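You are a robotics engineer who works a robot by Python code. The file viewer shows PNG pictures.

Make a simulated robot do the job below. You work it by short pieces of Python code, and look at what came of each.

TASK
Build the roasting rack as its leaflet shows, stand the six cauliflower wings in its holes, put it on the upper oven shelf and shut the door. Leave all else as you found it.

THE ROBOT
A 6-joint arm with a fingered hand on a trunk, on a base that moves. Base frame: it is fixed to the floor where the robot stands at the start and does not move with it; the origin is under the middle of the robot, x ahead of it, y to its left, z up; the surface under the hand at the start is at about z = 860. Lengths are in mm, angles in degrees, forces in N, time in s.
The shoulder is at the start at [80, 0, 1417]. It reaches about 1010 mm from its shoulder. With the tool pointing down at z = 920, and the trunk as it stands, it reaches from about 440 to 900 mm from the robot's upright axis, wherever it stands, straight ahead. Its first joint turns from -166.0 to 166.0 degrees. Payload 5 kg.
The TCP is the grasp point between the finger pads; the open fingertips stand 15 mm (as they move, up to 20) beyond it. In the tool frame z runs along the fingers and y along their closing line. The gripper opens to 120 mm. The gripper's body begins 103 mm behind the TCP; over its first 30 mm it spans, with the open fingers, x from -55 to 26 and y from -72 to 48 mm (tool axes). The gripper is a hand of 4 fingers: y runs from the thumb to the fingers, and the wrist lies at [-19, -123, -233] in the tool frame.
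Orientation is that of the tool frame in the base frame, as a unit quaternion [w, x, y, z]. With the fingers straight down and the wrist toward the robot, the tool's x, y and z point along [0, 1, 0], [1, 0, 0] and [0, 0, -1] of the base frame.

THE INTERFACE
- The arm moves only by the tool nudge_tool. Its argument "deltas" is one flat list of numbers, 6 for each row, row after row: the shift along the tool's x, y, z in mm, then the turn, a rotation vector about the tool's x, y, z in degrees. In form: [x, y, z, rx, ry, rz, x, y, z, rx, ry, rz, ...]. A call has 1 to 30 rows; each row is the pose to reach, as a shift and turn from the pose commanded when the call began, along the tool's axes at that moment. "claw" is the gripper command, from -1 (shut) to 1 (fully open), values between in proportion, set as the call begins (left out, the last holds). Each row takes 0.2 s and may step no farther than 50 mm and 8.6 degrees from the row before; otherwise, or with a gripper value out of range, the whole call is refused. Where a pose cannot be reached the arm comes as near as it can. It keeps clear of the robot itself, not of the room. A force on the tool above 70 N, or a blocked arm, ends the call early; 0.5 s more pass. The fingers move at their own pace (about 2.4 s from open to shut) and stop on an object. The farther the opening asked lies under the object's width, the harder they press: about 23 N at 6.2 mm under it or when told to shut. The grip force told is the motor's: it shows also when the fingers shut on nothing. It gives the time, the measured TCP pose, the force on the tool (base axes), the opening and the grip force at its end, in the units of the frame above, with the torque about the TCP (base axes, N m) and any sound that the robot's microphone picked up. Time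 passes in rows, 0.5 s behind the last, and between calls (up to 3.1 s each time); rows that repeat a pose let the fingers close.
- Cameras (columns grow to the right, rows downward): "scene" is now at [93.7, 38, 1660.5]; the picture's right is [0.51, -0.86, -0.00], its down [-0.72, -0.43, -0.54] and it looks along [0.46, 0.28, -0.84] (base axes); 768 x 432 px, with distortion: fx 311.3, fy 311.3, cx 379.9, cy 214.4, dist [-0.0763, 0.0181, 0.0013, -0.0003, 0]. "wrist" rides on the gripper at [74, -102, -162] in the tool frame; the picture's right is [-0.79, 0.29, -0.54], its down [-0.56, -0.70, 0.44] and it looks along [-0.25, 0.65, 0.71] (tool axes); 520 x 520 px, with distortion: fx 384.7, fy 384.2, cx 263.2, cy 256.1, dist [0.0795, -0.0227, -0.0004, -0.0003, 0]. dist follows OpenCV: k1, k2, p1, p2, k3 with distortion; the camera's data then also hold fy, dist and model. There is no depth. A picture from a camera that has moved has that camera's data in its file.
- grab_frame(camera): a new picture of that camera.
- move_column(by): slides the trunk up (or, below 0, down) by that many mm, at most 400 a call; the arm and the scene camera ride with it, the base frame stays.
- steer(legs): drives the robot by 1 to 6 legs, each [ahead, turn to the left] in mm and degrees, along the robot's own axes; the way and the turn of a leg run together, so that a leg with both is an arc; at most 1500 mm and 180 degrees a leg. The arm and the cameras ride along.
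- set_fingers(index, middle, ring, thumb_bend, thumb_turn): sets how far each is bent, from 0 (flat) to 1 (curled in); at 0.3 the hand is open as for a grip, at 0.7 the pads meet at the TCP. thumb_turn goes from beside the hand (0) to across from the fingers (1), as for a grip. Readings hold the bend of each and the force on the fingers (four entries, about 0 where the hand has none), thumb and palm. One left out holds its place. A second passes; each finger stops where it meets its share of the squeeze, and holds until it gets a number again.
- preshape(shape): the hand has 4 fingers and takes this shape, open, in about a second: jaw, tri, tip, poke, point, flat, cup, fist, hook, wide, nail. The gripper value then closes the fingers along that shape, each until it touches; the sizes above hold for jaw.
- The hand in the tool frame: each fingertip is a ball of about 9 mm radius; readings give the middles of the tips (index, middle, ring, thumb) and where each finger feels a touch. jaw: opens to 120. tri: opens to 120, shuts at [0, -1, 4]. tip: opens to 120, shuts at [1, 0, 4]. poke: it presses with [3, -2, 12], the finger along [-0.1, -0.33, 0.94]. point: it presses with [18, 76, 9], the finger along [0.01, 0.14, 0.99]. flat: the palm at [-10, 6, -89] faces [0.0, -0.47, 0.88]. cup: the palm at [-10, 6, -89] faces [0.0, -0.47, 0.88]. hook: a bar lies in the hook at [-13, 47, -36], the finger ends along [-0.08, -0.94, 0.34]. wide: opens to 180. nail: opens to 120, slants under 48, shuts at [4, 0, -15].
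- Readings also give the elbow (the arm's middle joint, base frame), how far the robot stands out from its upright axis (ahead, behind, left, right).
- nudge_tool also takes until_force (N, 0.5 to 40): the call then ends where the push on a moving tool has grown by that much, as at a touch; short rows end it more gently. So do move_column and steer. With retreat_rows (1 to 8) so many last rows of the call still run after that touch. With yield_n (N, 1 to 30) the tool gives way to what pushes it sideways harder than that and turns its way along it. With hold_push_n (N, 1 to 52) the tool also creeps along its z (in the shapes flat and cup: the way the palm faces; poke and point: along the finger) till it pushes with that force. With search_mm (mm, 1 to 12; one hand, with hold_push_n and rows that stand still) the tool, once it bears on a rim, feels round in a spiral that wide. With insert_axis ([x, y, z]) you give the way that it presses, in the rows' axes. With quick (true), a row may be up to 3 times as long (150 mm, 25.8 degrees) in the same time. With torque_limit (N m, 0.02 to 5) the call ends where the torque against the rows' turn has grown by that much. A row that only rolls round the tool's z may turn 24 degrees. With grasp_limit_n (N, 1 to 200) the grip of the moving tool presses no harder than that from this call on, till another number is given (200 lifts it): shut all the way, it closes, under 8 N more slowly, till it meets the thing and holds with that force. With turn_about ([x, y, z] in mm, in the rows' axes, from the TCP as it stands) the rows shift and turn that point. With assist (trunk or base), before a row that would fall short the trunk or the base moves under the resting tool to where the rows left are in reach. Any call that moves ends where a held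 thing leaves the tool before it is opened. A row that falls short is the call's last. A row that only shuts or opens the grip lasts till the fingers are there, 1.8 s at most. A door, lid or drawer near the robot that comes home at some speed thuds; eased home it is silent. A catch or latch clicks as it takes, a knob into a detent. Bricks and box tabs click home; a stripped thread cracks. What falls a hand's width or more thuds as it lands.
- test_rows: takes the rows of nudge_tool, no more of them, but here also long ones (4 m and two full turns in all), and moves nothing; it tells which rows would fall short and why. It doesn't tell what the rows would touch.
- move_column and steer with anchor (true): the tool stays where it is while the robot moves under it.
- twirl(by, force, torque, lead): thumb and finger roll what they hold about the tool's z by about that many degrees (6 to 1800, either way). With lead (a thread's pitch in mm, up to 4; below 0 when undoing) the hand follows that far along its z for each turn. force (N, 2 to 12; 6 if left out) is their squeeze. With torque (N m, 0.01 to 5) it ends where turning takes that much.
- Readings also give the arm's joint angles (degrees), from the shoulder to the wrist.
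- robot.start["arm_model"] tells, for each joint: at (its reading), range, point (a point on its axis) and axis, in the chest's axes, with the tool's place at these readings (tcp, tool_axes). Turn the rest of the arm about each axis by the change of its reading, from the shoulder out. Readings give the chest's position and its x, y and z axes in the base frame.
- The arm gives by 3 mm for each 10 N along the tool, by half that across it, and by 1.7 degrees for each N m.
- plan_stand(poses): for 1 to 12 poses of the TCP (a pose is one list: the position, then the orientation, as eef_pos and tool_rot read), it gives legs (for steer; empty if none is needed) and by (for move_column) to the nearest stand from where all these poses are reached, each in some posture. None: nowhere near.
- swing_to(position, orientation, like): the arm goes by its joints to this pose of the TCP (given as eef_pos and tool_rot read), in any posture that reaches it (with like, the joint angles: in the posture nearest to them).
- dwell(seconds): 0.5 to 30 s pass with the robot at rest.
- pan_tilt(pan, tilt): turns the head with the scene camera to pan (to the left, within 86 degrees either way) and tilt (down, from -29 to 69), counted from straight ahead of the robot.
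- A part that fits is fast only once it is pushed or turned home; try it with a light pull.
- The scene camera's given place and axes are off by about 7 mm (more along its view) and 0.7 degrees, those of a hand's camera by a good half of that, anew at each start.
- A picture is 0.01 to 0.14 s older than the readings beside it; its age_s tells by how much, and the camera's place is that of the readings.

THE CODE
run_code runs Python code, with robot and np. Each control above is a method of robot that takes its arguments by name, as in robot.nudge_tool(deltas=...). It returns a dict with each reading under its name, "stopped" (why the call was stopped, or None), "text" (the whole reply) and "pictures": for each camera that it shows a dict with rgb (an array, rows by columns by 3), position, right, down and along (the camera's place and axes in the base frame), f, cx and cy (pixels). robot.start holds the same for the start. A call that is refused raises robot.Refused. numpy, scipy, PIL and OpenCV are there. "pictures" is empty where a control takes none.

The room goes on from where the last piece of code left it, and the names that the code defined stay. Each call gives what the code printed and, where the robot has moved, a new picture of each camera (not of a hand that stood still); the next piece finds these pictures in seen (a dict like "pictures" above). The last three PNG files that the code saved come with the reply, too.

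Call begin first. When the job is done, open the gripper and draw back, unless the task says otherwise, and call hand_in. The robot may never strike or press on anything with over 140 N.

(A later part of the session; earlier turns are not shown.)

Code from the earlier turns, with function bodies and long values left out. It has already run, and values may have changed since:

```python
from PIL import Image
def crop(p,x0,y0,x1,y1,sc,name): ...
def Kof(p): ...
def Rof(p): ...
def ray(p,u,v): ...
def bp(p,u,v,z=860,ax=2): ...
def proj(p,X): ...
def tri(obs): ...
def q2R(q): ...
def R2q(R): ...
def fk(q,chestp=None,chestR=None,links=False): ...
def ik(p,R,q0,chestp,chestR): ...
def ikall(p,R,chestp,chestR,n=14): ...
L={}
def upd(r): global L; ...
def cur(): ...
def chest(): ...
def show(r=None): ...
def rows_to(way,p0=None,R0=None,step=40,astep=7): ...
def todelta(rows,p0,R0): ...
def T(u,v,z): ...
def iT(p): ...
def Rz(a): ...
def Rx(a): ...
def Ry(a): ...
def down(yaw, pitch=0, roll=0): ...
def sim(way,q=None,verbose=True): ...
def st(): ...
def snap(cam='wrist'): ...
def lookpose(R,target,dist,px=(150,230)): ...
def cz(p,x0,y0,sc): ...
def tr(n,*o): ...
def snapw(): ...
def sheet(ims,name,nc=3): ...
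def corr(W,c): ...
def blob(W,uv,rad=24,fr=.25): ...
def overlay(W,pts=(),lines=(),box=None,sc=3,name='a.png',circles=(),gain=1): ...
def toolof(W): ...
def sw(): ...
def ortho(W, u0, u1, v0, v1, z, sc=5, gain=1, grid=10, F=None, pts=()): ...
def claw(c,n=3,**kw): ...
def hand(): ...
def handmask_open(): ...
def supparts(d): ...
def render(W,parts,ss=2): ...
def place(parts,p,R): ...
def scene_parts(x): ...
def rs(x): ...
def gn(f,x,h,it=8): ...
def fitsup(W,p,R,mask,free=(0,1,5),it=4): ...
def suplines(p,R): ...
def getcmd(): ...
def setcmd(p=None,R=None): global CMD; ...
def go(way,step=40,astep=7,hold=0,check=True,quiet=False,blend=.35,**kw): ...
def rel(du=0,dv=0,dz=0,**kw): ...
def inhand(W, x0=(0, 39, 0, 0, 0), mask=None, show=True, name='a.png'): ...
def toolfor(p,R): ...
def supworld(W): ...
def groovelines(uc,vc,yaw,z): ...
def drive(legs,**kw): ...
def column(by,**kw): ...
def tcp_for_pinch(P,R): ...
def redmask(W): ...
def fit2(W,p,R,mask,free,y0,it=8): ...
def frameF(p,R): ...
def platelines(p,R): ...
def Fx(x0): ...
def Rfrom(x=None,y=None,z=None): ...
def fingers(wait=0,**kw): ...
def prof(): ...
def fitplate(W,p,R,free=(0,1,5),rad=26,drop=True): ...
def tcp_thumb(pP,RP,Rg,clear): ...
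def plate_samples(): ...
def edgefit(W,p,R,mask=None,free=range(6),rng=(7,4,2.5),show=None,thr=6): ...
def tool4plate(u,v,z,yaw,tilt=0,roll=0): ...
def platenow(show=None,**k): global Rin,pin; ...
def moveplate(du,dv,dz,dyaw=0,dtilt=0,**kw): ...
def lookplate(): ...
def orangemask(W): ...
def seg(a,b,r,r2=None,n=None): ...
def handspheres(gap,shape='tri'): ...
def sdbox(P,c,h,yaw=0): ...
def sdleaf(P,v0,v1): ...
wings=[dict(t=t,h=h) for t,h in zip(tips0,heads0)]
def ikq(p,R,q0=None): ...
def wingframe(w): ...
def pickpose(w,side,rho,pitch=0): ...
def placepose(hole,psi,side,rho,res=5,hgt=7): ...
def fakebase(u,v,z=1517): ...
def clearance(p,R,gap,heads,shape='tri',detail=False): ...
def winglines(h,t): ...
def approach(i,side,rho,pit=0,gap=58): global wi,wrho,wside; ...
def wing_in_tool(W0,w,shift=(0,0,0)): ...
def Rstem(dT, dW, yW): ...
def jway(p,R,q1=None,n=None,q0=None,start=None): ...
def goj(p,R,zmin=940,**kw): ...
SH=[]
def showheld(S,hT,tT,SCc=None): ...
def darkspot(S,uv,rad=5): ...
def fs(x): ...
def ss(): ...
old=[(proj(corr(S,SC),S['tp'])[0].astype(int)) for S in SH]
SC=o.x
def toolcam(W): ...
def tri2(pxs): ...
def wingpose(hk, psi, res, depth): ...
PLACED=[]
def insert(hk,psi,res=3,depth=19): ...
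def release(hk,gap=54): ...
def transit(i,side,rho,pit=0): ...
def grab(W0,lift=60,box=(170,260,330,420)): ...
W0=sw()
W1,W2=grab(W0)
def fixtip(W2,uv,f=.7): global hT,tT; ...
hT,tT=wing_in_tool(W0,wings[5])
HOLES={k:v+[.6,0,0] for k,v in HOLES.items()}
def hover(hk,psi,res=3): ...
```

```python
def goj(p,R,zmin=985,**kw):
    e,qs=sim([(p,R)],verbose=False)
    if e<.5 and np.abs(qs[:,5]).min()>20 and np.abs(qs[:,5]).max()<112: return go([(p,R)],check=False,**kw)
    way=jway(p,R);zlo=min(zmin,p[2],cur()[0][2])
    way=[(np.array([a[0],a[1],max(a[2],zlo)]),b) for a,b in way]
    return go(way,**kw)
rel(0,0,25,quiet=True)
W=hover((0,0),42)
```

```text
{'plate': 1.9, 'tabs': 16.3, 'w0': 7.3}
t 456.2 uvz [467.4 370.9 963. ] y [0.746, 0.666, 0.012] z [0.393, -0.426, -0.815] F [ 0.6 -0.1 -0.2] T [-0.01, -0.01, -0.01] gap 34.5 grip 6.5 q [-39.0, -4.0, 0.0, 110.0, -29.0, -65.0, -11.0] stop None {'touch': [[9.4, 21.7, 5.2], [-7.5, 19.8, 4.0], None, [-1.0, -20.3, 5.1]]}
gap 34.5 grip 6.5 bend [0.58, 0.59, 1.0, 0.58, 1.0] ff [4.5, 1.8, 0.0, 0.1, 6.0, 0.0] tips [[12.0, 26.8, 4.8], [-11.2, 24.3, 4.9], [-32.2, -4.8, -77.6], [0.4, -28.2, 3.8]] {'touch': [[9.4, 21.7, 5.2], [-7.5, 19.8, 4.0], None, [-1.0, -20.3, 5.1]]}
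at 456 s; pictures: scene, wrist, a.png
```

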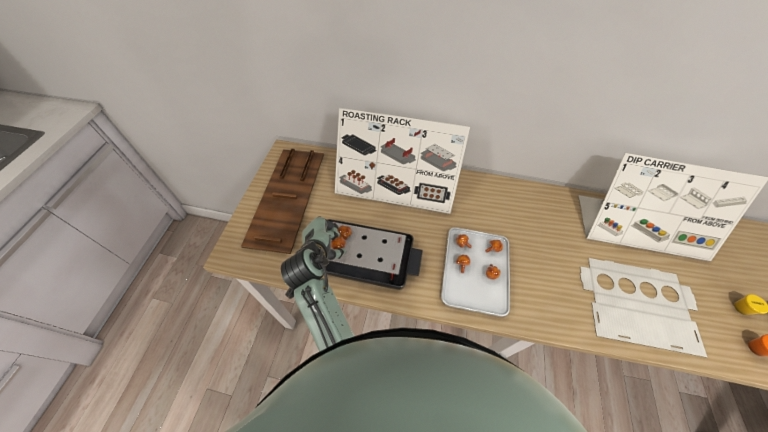

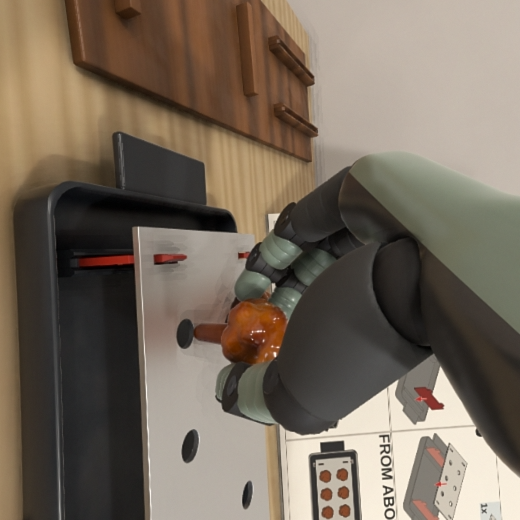

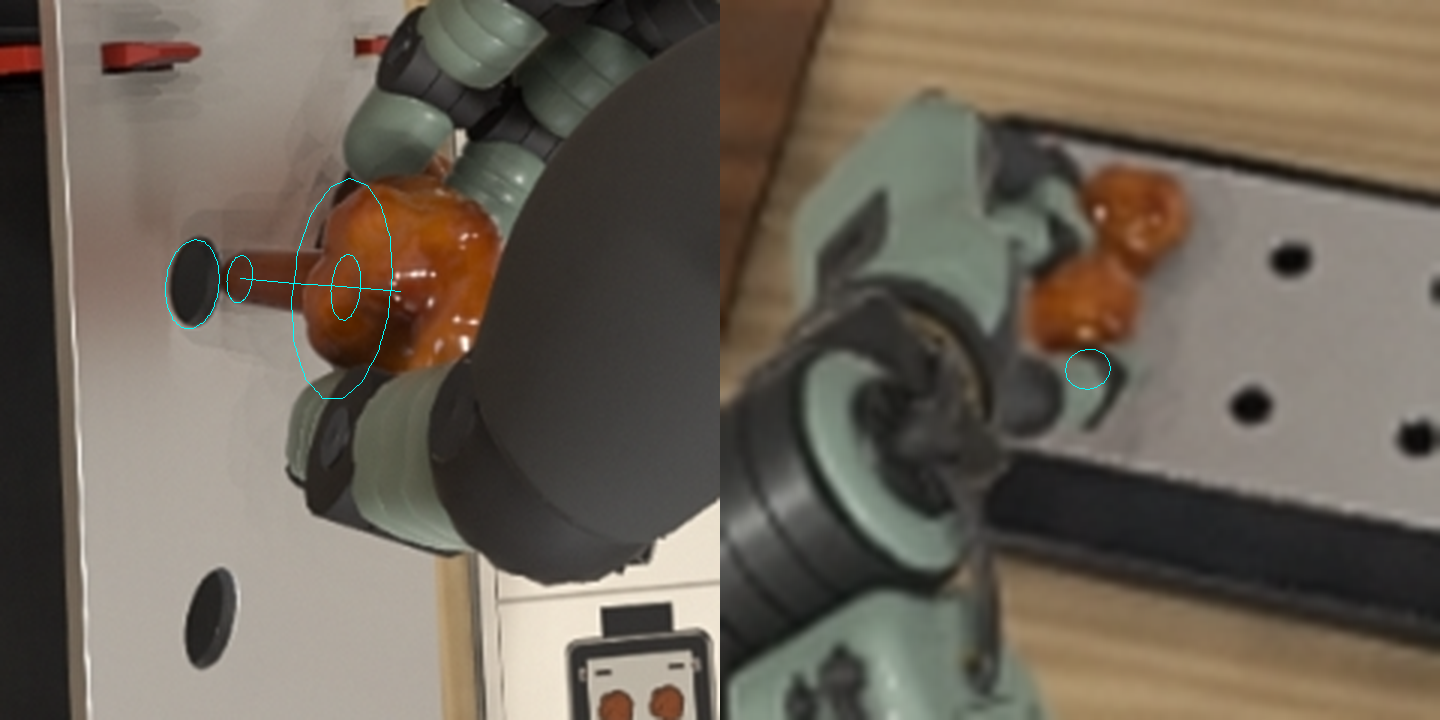

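```python
def insert(hk,psi,res=3,depth=19):
    r=go([wingpose(hk,psi,res,depth)],step=2.5,until_force=2.5,quiet=True);hand()
    p,R=cur();d=(918.4-(p+R@tT)[2]).round(1);print('tip depth',d,r['stopped']);return d
if insert((0,0),42)>9: release((0,0))
```

```text
gap 36.1 grip 7.1 bend [0.58, 0.6, 1.0, 0.57, 1.0] ff [5.1, 1.7, 0.0, 0.1, 6.2, 0.1] tips [[12.0, 26.8, 4.8], [-12.1, 25.0, 4.2], [-32.2, -4.8, -77.6], [-0.2, -28.0, 3.3]] {'touch': [[9.8, 22.4, 5.7], [-9.0, 18.0, 3.6], None, [-0.7, -21.1, 3.7]]}
tip depth 13.1 stopped in row 11: the force on the tool changed by as much as was asked; the commanded pose now lies on the row's line, as far along as the tool got
gap 53.3 grip 0.1 bend [0.52, 0.52, 0.96, 0.52, 1.0] ff [0.0, 0.0, 0.0, 0.0, 0.0, 0.0] tips [[11.4, 36.3, 4.7], [-11.6, 36.1, 3.8], [-32.8, -9.1, -66.9], [0.2, -37.2, 2.6]] {}
at 462 s; pictures: scene, wrist, b.png
```

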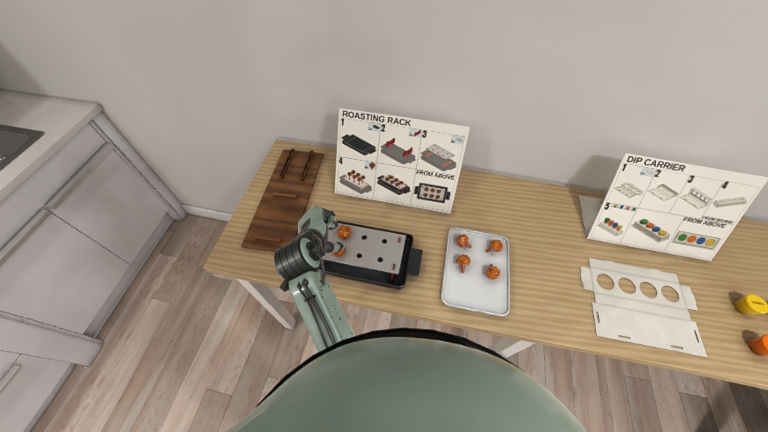

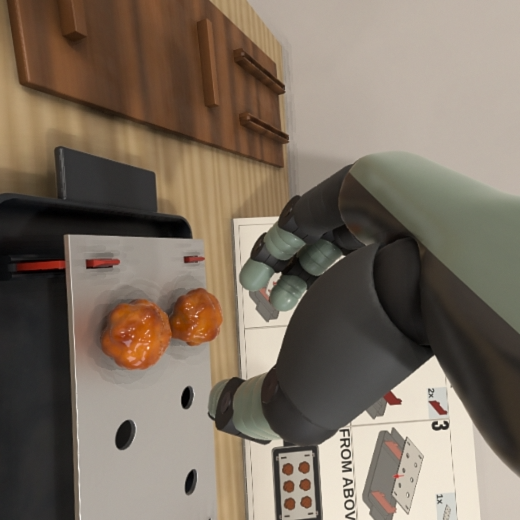

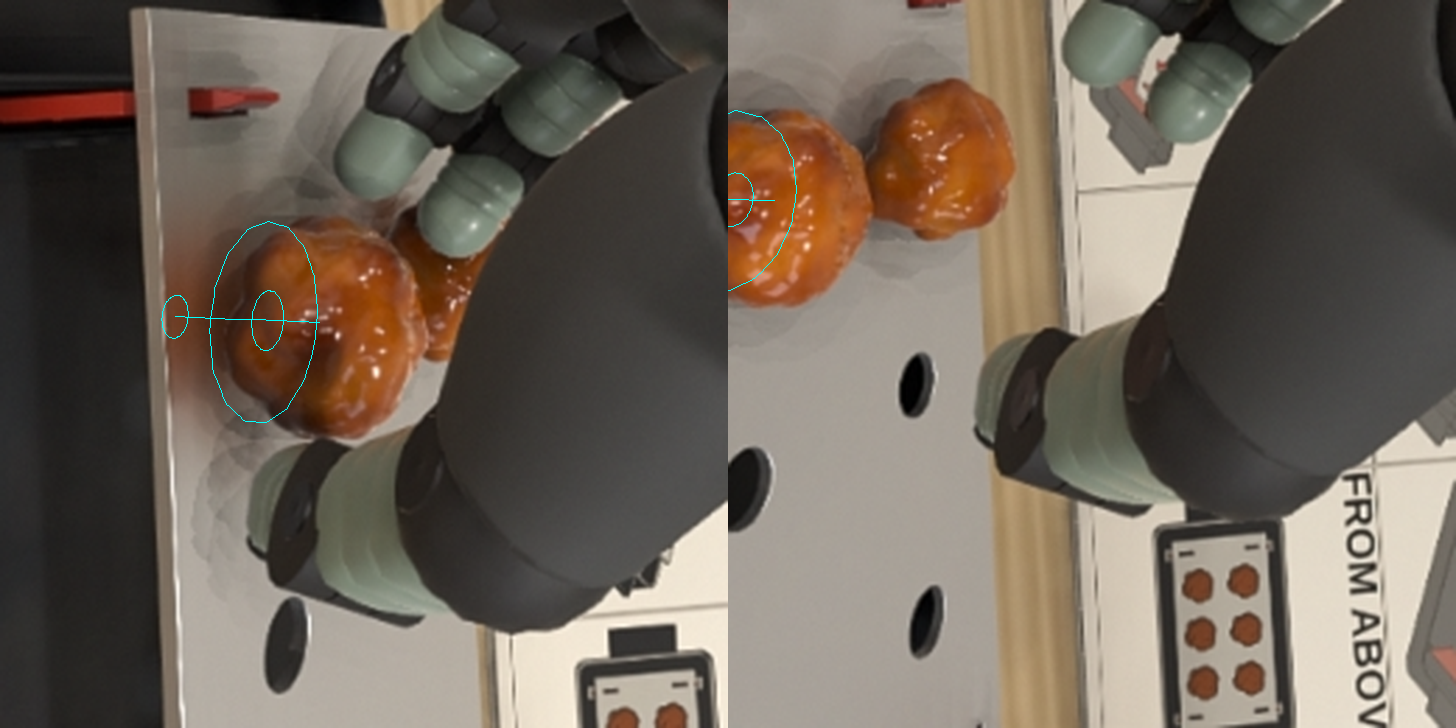

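```python
column(38)
for pit in(0,8):
    p,R=pickpose(wings[2],-1,30,pit);print([None if q is None else q.round().tolist() for q in (ikq(p,R),ikq(p+[0,0,70],R),ikq(p+[0,0,110],R))],clearance(p,R,57,[wings[j]['h'] for j in(0,1,3)],detail=True))
p,R=pickpose(wings[2],-1,30,4)
goj(T(480,60,1030),down(-50,0,-15),quiet=True)
go([(p+[0,0,90],R)],quiet=True)
W0=approach(2,-1,30,4,gap=58)
```

```text
chest z 1555.4 None
[[5.0, 42.0, 0.0, 23.0, -39.0, -91.0, 84.0], [5.0, 33.0, 0.0, 52.0, -41.0, -106.0, 70.0], [5.0, 32.0, 0.0, 60.0, -43.0, -112.0, 65.0]] {'table': 4.5, 'rim': 5.8, 'w2': 17.7}
[None, [2.0, 34.0, 0.0, 47.0, -47.0, -106.0, 76.0], [2.0, 32.0, 0.0, 57.0, -49.0, -111.0, 70.0]] {'table': 4.8, 'rim': 2.9, 'w2': 22.8}
t 472.5 uvz [522.3  -8.8 887.8] y [0.028, -0.997, 0.068] z [-0.496, -0.073, -0.865] F [ 0.4 -0.2  0.4] T [0.0, 0.02, -0.04] gap 57.3 grip 0.1 q [3.0, 49.0, 0.0, 7.0, -42.0, -86.0, 92.0] stop None 
gap 57.3 grip 0.1 bend [0.5, 0.51, 0.95, 0.51, 1.0] ff [0.0, 0.0, 0.1, 0.0, 0.0, 0.0] tips [[11.1, 37.2, 5.3], [-11.6, 37.8, 5.5], [-32.4, -9.4, -66.4], [-0.8, -38.9, 3.6]] {}
at 473 s; pictures: scene, wrist, a.png
```

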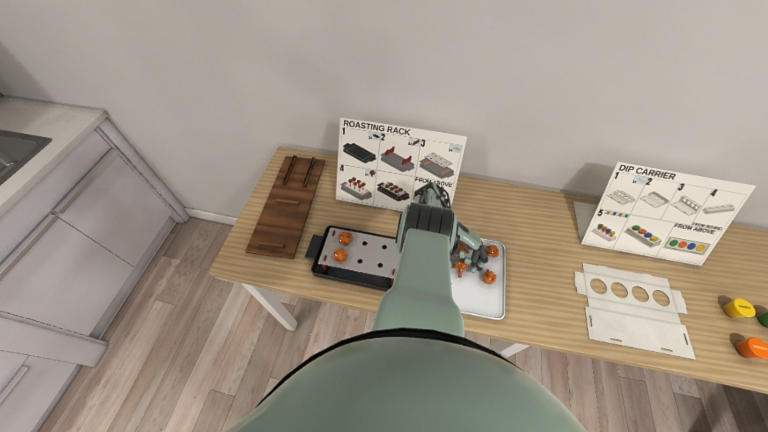

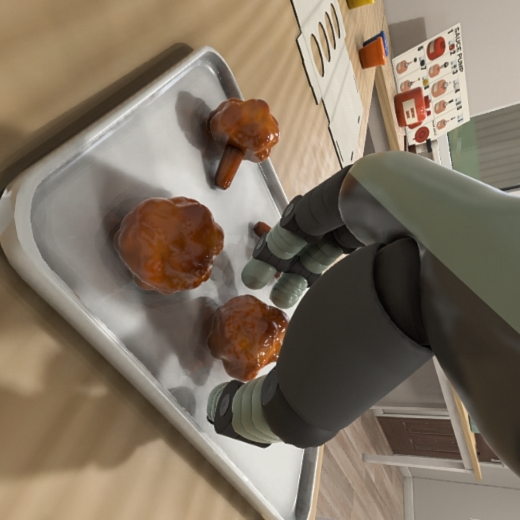

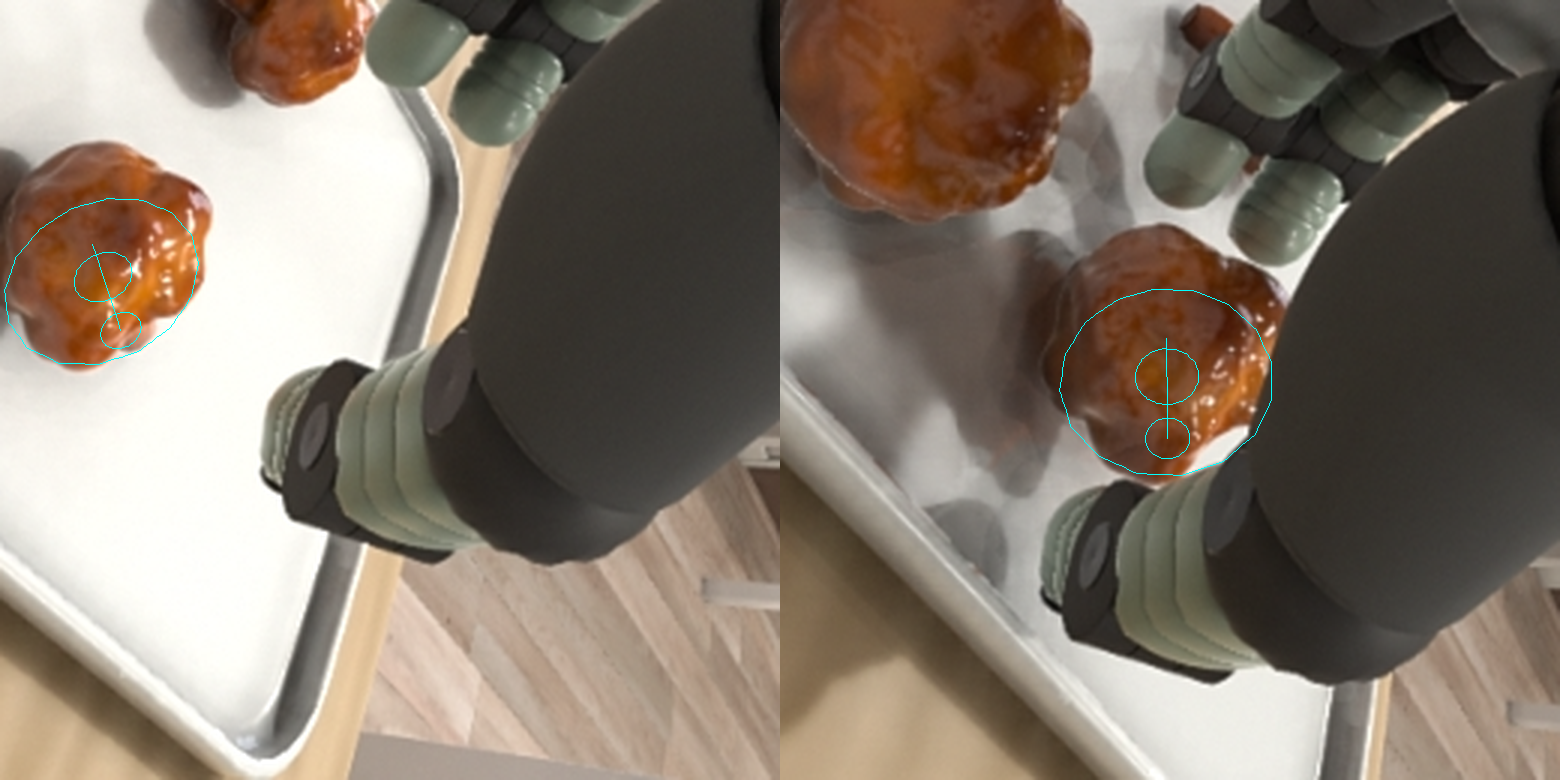

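```python
W1,W2=grab(W0)
```

```text
gap 38.9 grip 7.0 bend [0.58, 0.6, 1.0, 0.56, 1.0] ff [3.6, 1.3, 0.0, 0.0, 4.7, 0.0] tips [[10.8, 27.3, 3.4], [-12.2, 25.2, 4.5], [-33.4, -4.9, -77.6], [0.1, -28.4, 3.0]] {'touch': [[10.1, 20.0, 2.9], [-8.8, 18.5, 2.8], None, [-1.0, -22.0, 4.5]]}
t 474.9 uvz [522.4  -9.  887.6] y [0.03, -0.997, 0.067] z [-0.498, -0.073, -0.864] F [0.1 0.2 0.1] T [0.04, -0.02, 0.02] gap 38.9 grip 7.0 q [3.0, 48.0, 0.0, 7.0, -42.0, -86.0, 92.0] stop None {'touch': [[10.1, 20.0, 2.9], [-8.8, 18.5, 2.8], None, [-1.0, -22.0, 4.5]]}
sim err 24.5 qend [  3.   54.7   0.    2.  -42.3 -89.8  91. ] min elbow/wrist z [1339.1 1111.2] n 2
Traceback (most recent call last):
  File "code94", line 2, in <module>
    W1,W2=grab(W0)
          ~~~~^^^^
  File "code88", line 5, in grab
    rel(0,0,lift,step=8,hold=1);hand()
    ~~~^^^^^^^^^^^^^^^^^^^^^^^^
  File "code20", line 27, in rel
    p,R=getcmd();return go([(p+T(du,dv,dz),R)],**kw)
                        ~~^^^^^^^^^^^^^^^^^^^^^^^^^^
  File "code20", line 11, in go
    if e>3: sim(way); raise Exception('unreachable')
                      ^^^^^^^^^^^^^^^^^^^^^^^^^^^^^^
Exception: unreachable
at 475 s; pictures: scene, wrist
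```

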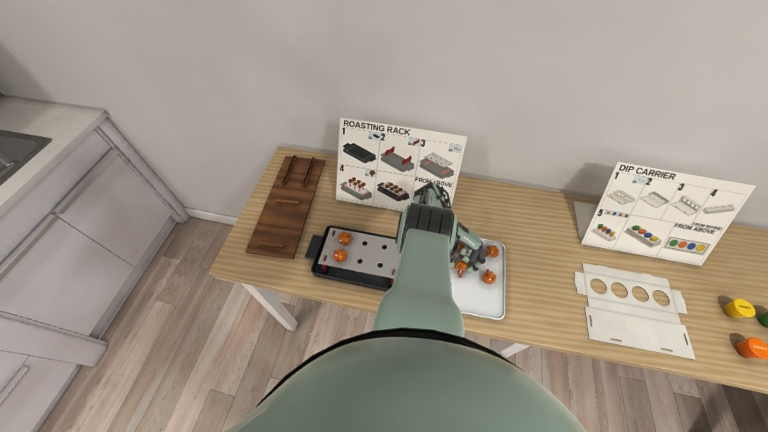

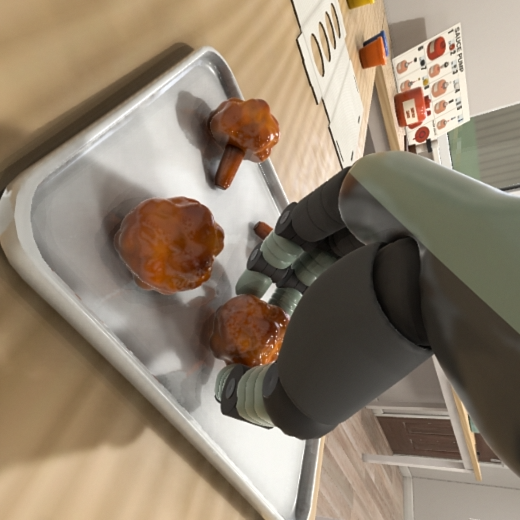

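```python
W1=sw()
rel(0,0,70,step=6,hold=1,check=False);hand();W2=sw()
sheet([overlay(V,box=(170,260,330,420),sc=3.3,name=None) for V in (W0,W1,W2)],'a.png',3)
hT,tT=wing_in_tool(W0,wings[2]);print(hT,tT)
```

```text
t 477.6 uvz [523.1  -8.1 956.2] y [0.029, -0.997, 0.065] z [-0.498, -0.071, -0.865] F [ 0.4  0.7 -0.7] T [0.02, 0.01, -0.05] gap 38.9 grip 6.9 q [3.0, 33.0, 0.0, 50.0, -44.0, -106.0, 73.0] stop None {'touch': [[10.2, 19.4, 2.2], [-7.9, 18.0, 3.2], None, [-0.2, -21.5, 3.4]]}
gap 38.9 grip 6.9 bend [0.58, 0.6, 1.0, 0.56, 1.0] ff [3.7, 1.3, 0.0, 0.0, 4.7, 0.0] tips [[10.8, 27.3, 3.4], [-12.2, 25.2, 4.5], [-33.4, -4.9, -77.6], [0.1, -28.4, 3.0]] {'touch': [[10.2, 19.4, 2.2], [-7.9, 18.0, 3.2], None, [-0.2, -21.5, 3.4]]}
[2.3 0.  2. ] [-17.4  -1.2  31.4]
at 478 s; pictures: scene, wrist, a.png
```

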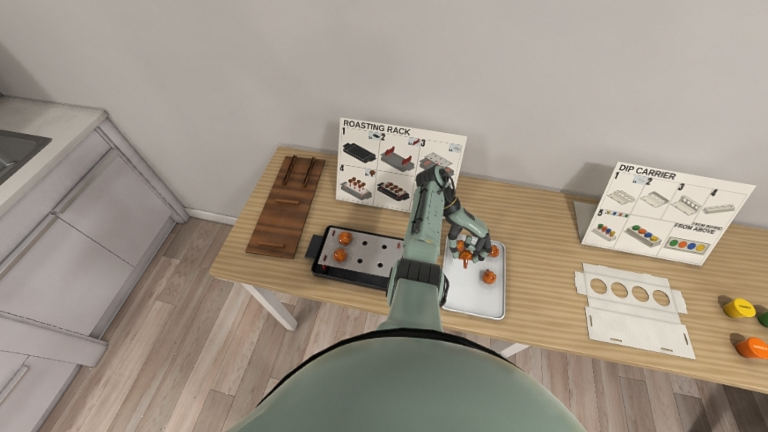

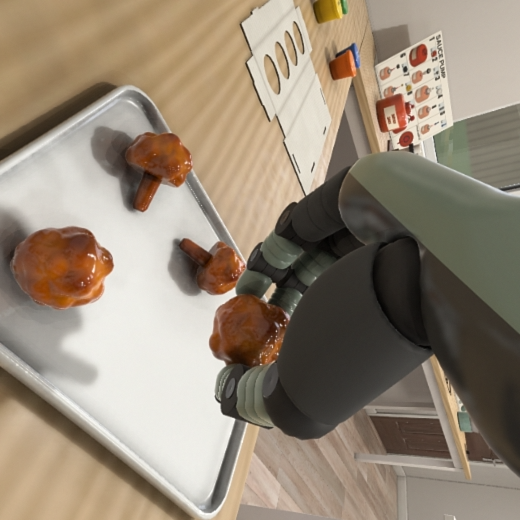

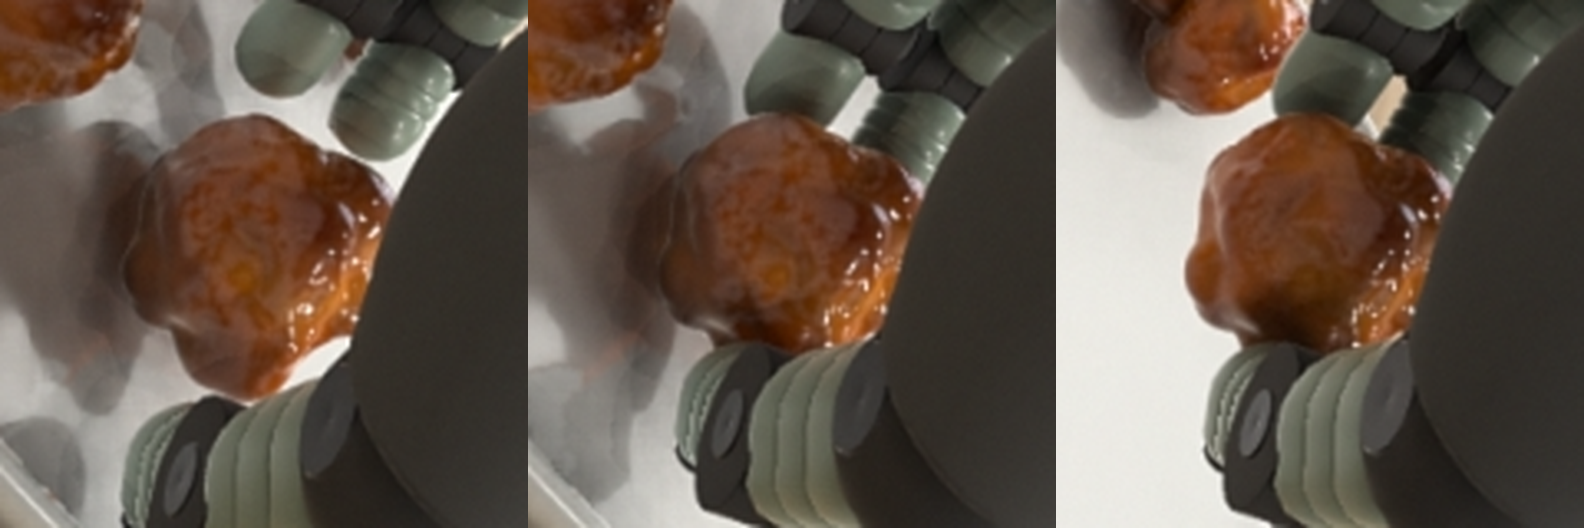

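```python
hT=hT+[-.3,.6,0];tT=tT+[-.3,.6,0]
def inspect():
    global SH,old
    dT=(tT-hT)/np.linalg.norm(tT-hT);SH=[];z=L['chest position'][2]-137
    upd(robot.pan_tilt(pan=-5,tilt=43));b=iT(np.array(L['chest position']))
    for R in (Rstem(dT,(0,1,-.3),(1,0,0)),Rstem(dT,(.5,1,-.3),(.2,0,1))):
        goj(T(b[0]+480,b[1]-50,z),R,hold=1,quiet=True);S=snap('scene');S['tp'],S['tR']=cur();SH.append(S)
    old=[(proj(corr(S,SC),S['tp'])[0].astype(int)) for S in SH]
    sheet([showheld(S,hT,tT,SC) for S in SH],'a.png',2);hand()
go([(T(500,-10,1000),down(-70,0,-20)),(T(450,20,1080),down(-10,0,0))],quiet=True)
inspect()
```

```text
gap 34.6 grip 7.2 bend [0.59, 0.6, 1.0, 0.58, 1.0] ff [4.6, 2.2, 0.0, 0.1, 6.1, 0.1] tips [[10.9, 26.0, 5.1], [-11.7, 23.5, 3.6], [-33.4, -4.9, -77.6], [0.5, -28.6, 3.8]] {'touch': [[8.5, 19.6, 4.1], [-8.2, 18.9, 3.0], None, [-1.0, -21.8, 4.6]]}
at 490 s; pictures: scene, wrist, a.png
```

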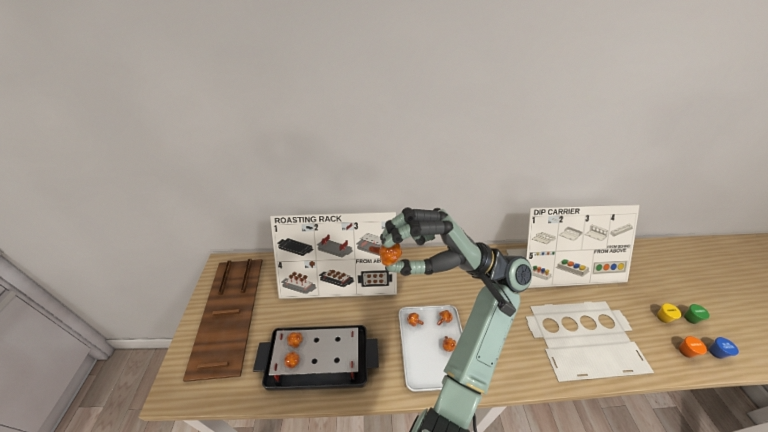

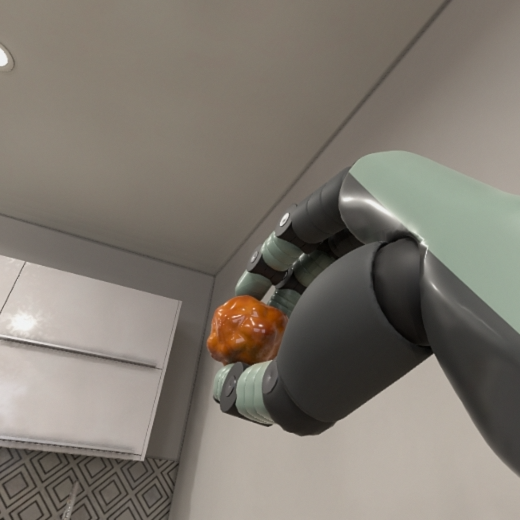

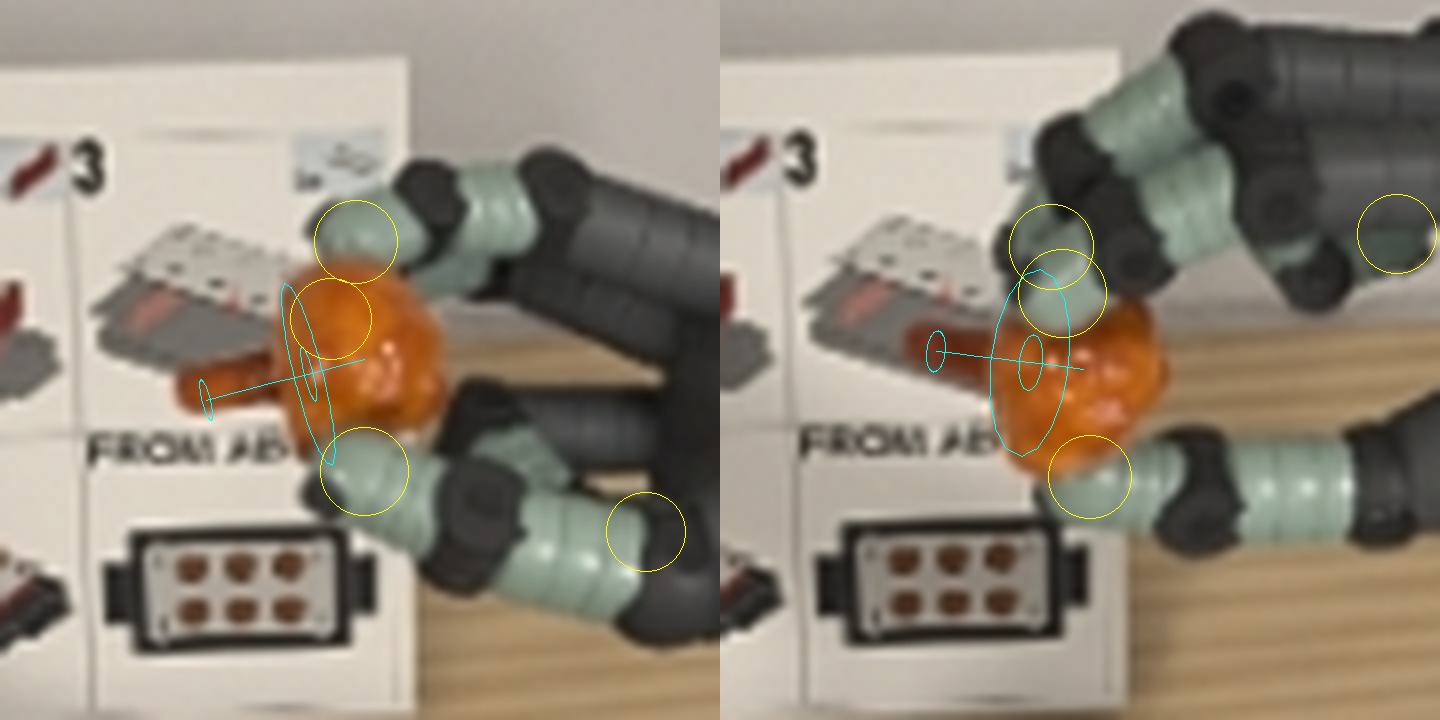

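```python
t2,e=tri2([(197,391),(924-720,346)]);print(t2,e,tT);hT=hT+.6*(t2-tT);tT=t2
upd(robot.pan_tilt(pan=10,tilt=57))
for psi in(-15,0,15,30):
    p,R=wingpose((1,1),psi,3,14);q=ikq(p+[0,0,60],R);print(psi,None if q is None else q[4:].round(),clearance(p,R,54,PLACED,detail=True))
W=hover((1,1),5)
```

```text
[-17.6   1.5  33.6] [0.1, 0.1] [-17.7  -0.6  31.4]
-15 [  8. -58.  33.] {'plate': 4.9}
0 [ 24. -64.  10.] {'plate': 5.0}
15 [ 36. -73.  -8.] {'plate': 5.1}
30 [ 42. -82. -22.] {'plate': 5.0, 'w0': 16.5}
{'plate': 4.9}
t 495.8 uvz [528.2 304.  963.7] y [0.997, 0.083, 0.008] z [-0.034, 0.497, -0.867] F [0.2 0.6 0.6] T [-0.01, 0.02, 0.03] gap 35.1 grip 6.7 q [0.0, 1.0, 0.0, 97.0, 30.0, -61.0, 1.0] stop None {'touch': [[9.1, 20.5, 4.2], [-7.6, 18.0, 2.7], None, [-2.5, -21.3, 5.2]]}
gap 35.1 grip 6.7 bend [0.59, 0.6, 1.0, 0.58, 1.0] ff [4.4, 2.3, 0.0, 0.1, 5.8, 0.0] tips [[10.9, 26.0, 5.1], [-11.7, 23.5, 3.6], [-33.4, -4.9, -77.6], [-1.2, -28.7, 3.2]] {'touch': [[9.1, 20.5, 4.2], [-7.6, 18.0, 2.7], None, [-2.5, -21.3, 5.2]]}
at 496 s; pictures: scene, wrist, a.png
```

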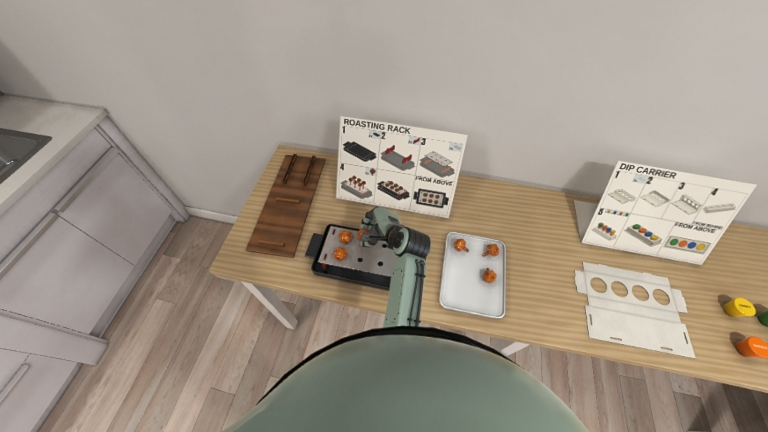

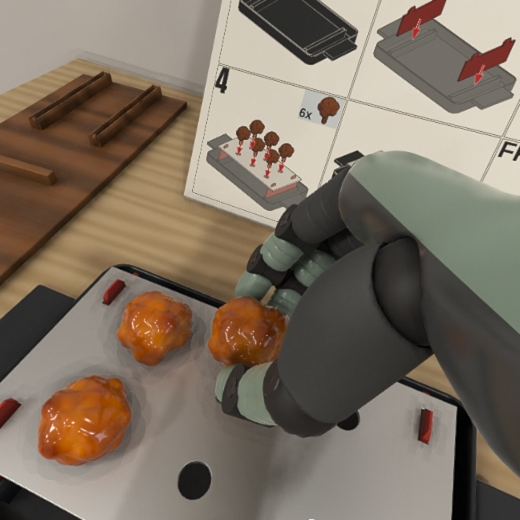

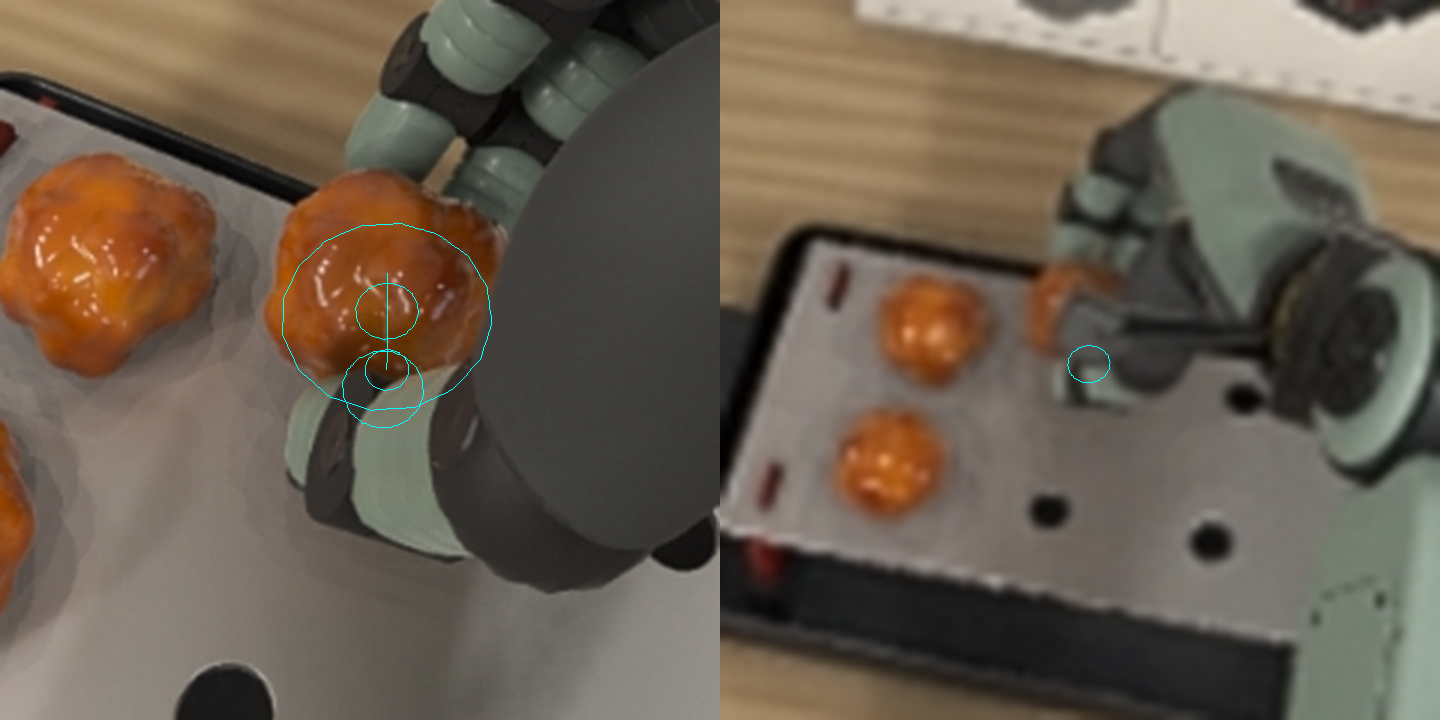

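```python
if insert((1,1),5)>9:
    release((1,1))
    column(-50)
    transit(0,-1,30,5)
    W0=approach(0,-1,30,5,gap=57)
```

```text
gap 33.6 grip 7.3 bend [0.59, 0.61, 1.0, 0.58, 1.0] ff [4.3, 2.5, 0.0, 0.1, 5.8, 0.1] tips [[11.3, 24.9, 4.8], [-11.1, 23.3, 3.6], [-33.4, -4.9, -77.6], [-0.2, -29.0, 4.3]] {'touch': [[9.8, 18.8, 4.3], [-10.7, 18.7, 6.5], None, [-0.9, -21.2, 4.9]]}
tip depth 15.3 stopped in row 11: the force on the tool changed by as much as was asked; the commanded pose now lies on the row's line, as far along as the tool got
gap 52.6 grip 0.1 bend [0.52, 0.52, 0.96, 0.52, 1.0] ff [0.0, 0.1, 0.0, 0.0, 0.0, 0.0] tips [[12.5, 36.2, 5.5], [-11.0, 35.7, 5.1], [-33.6, -7.5, -66.1], [0.5, -36.9, 3.7]] {}
chest z 1505.9 None
t 510.5 uvz [594.1  -1.3 887.8] y [0.954, -0.287, 0.088] z [-0.071, -0.499, -0.864] F [-0.3  0.  -0.3] T [0.01, -0.05, 0.0] gap 55.9 grip 0.0 q [3.0, 11.0, 0.0, 81.0, -40.0, -59.0, 16.0] stop None 
gap 55.9 grip 0.0 bend [0.51, 0.51, 0.95, 0.52, 1.0] ff [0.0, 0.0, 0.0, 0.0, 0.0, 0.0] tips [[11.5, 37.7, 3.8], [-10.9, 37.6, 5.3], [-33.4, -8.2, -64.7], [-0.1, -37.9, 4.1]] {}
at 510 s; pictures: scene, wrist, b.png, a.png
```

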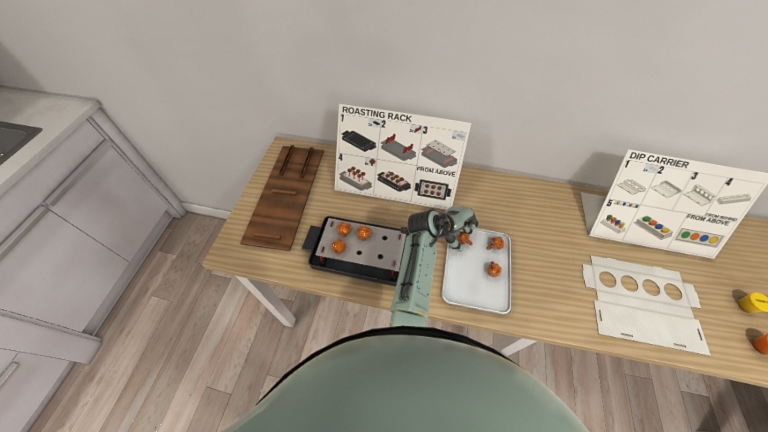

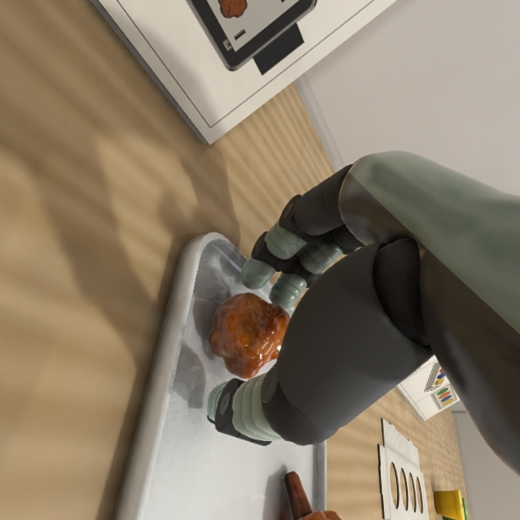

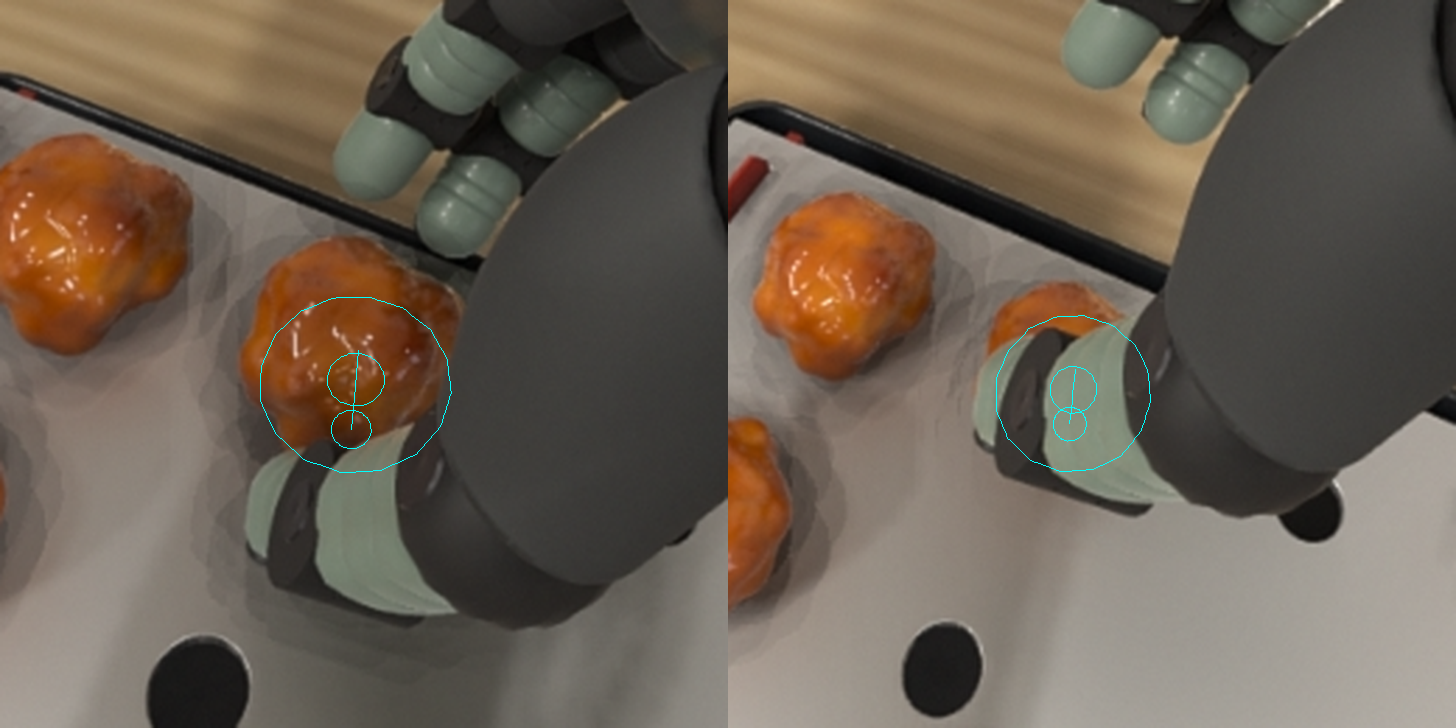

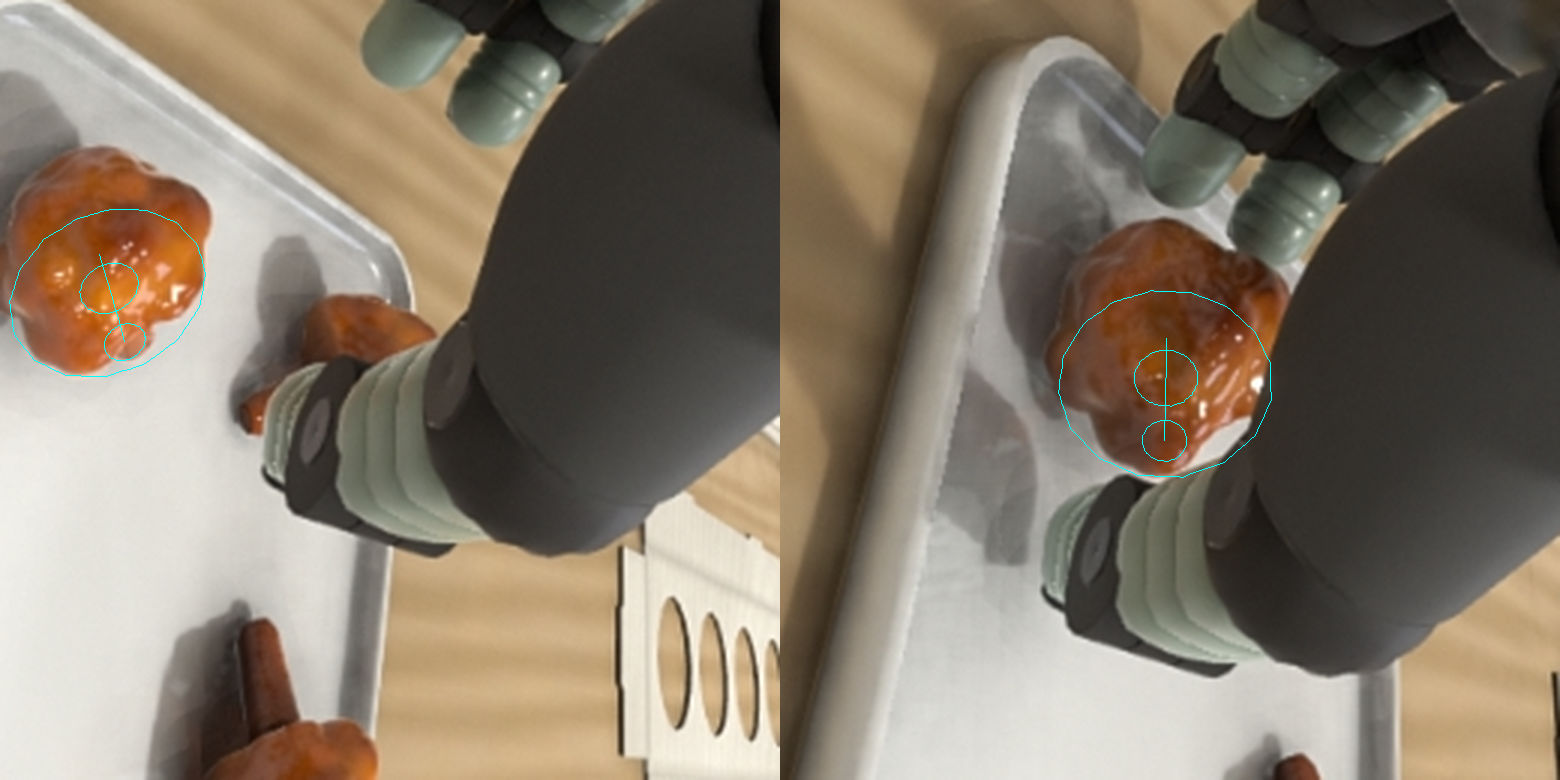

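```python
W1,W2=grab(W0,70)
Image.open('a.png').save('b.png')
hT,tT=wing_in_tool(W0,wings[0]);print(hT,tT)
go([(T(520,0,1030),down(-10,0,-15)),(T(450,20,1080),down(0,0,0))],quiet=True)
inspect()
```

```text
gap 37.7 grip 5.0 bend [0.58, 0.58, 1.0, 0.57, 1.0] ff [2.5, 1.0, 0.1, 0.1, 3.7, 0.0] tips [[12.3, 26.8, 4.4], [-11.2, 26.5, 4.5], [-33.0, -6.3, -76.1], [-0.1, -29.2, 3.1]] {'touch': [[8.9, 20.9, 3.1], [-9.0, 19.3, 2.9], None, [-2.1, -19.8, 5.1]]}
t 512.6 uvz [594.5  -0.9 887.7] y [0.954, -0.285, 0.088] z [-0.069, -0.498, -0.864] F [ 0.1 -0.1 -0.1] T [0.01, -0.01, 0.02] gap 37.7 grip 5.0 q [3.0, 11.0, 0.0, 81.0, -40.0, -59.0, 16.0] stop None {'touch': [[8.9, 20.9, 3.1], [-9.0, 19.3, 2.9], None, [-2.1, -19.8, 5.1]]}
t 514.8 uvz [593.4  -0.2 957.7] y [0.954, -0.285, 0.088] z [-0.069, -0.498, -0.864] F [ 0.2 -0.4  0. ] T [-0.0, -0.01, 0.01] gap 37.7 grip 4.7 q [3.0, 11.0, 0.0, 92.0, -36.0, -68.0, 8.0] stop None {'touch': [[9.0, 20.9, 3.0], [-9.4, 18.9, 2.6], None, [-1.9, -21.3, 5.1]]}
gap 37.7 grip 4.7 bend [0.58, 0.58, 1.0, 0.57, 1.0] ff [2.5, 1.0, 0.1, 0.0, 3.6, 0.0] tips [[12.3, 26.8, 4.4], [-11.2, 26.5, 4.5], [-33.0, -6.3, -76.1], [-0.1, -29.2, 3.1]] {'touch': [[9.0, 20.9, 3.0], [-9.4, 18.9, 2.6], None, [-1.9, -21.3, 5.1]]}
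[ 2.5 -0.3  1.4] [-16.9  -2.   31.4]
gap 34.7 grip 5.1 bend [0.58, 0.59, 1.0, 0.58, 1.0] ff [2.9, 1.2, 0.1, 0.0, 4.2, 0.0] tips [[11.9, 25.6, 4.6], [-10.1, 26.0, 5.3], [-33.0, -4.8, -76.4], [-1.9, -29.2, 4.4]] {'touch': [[8.8, 19.5, 4.3], [-9.4, 19.0, 3.3], None, [-2.6, -20.8, 5.9]]}
at 527 s; pictures: scene, wrist, b.png, a.png
```

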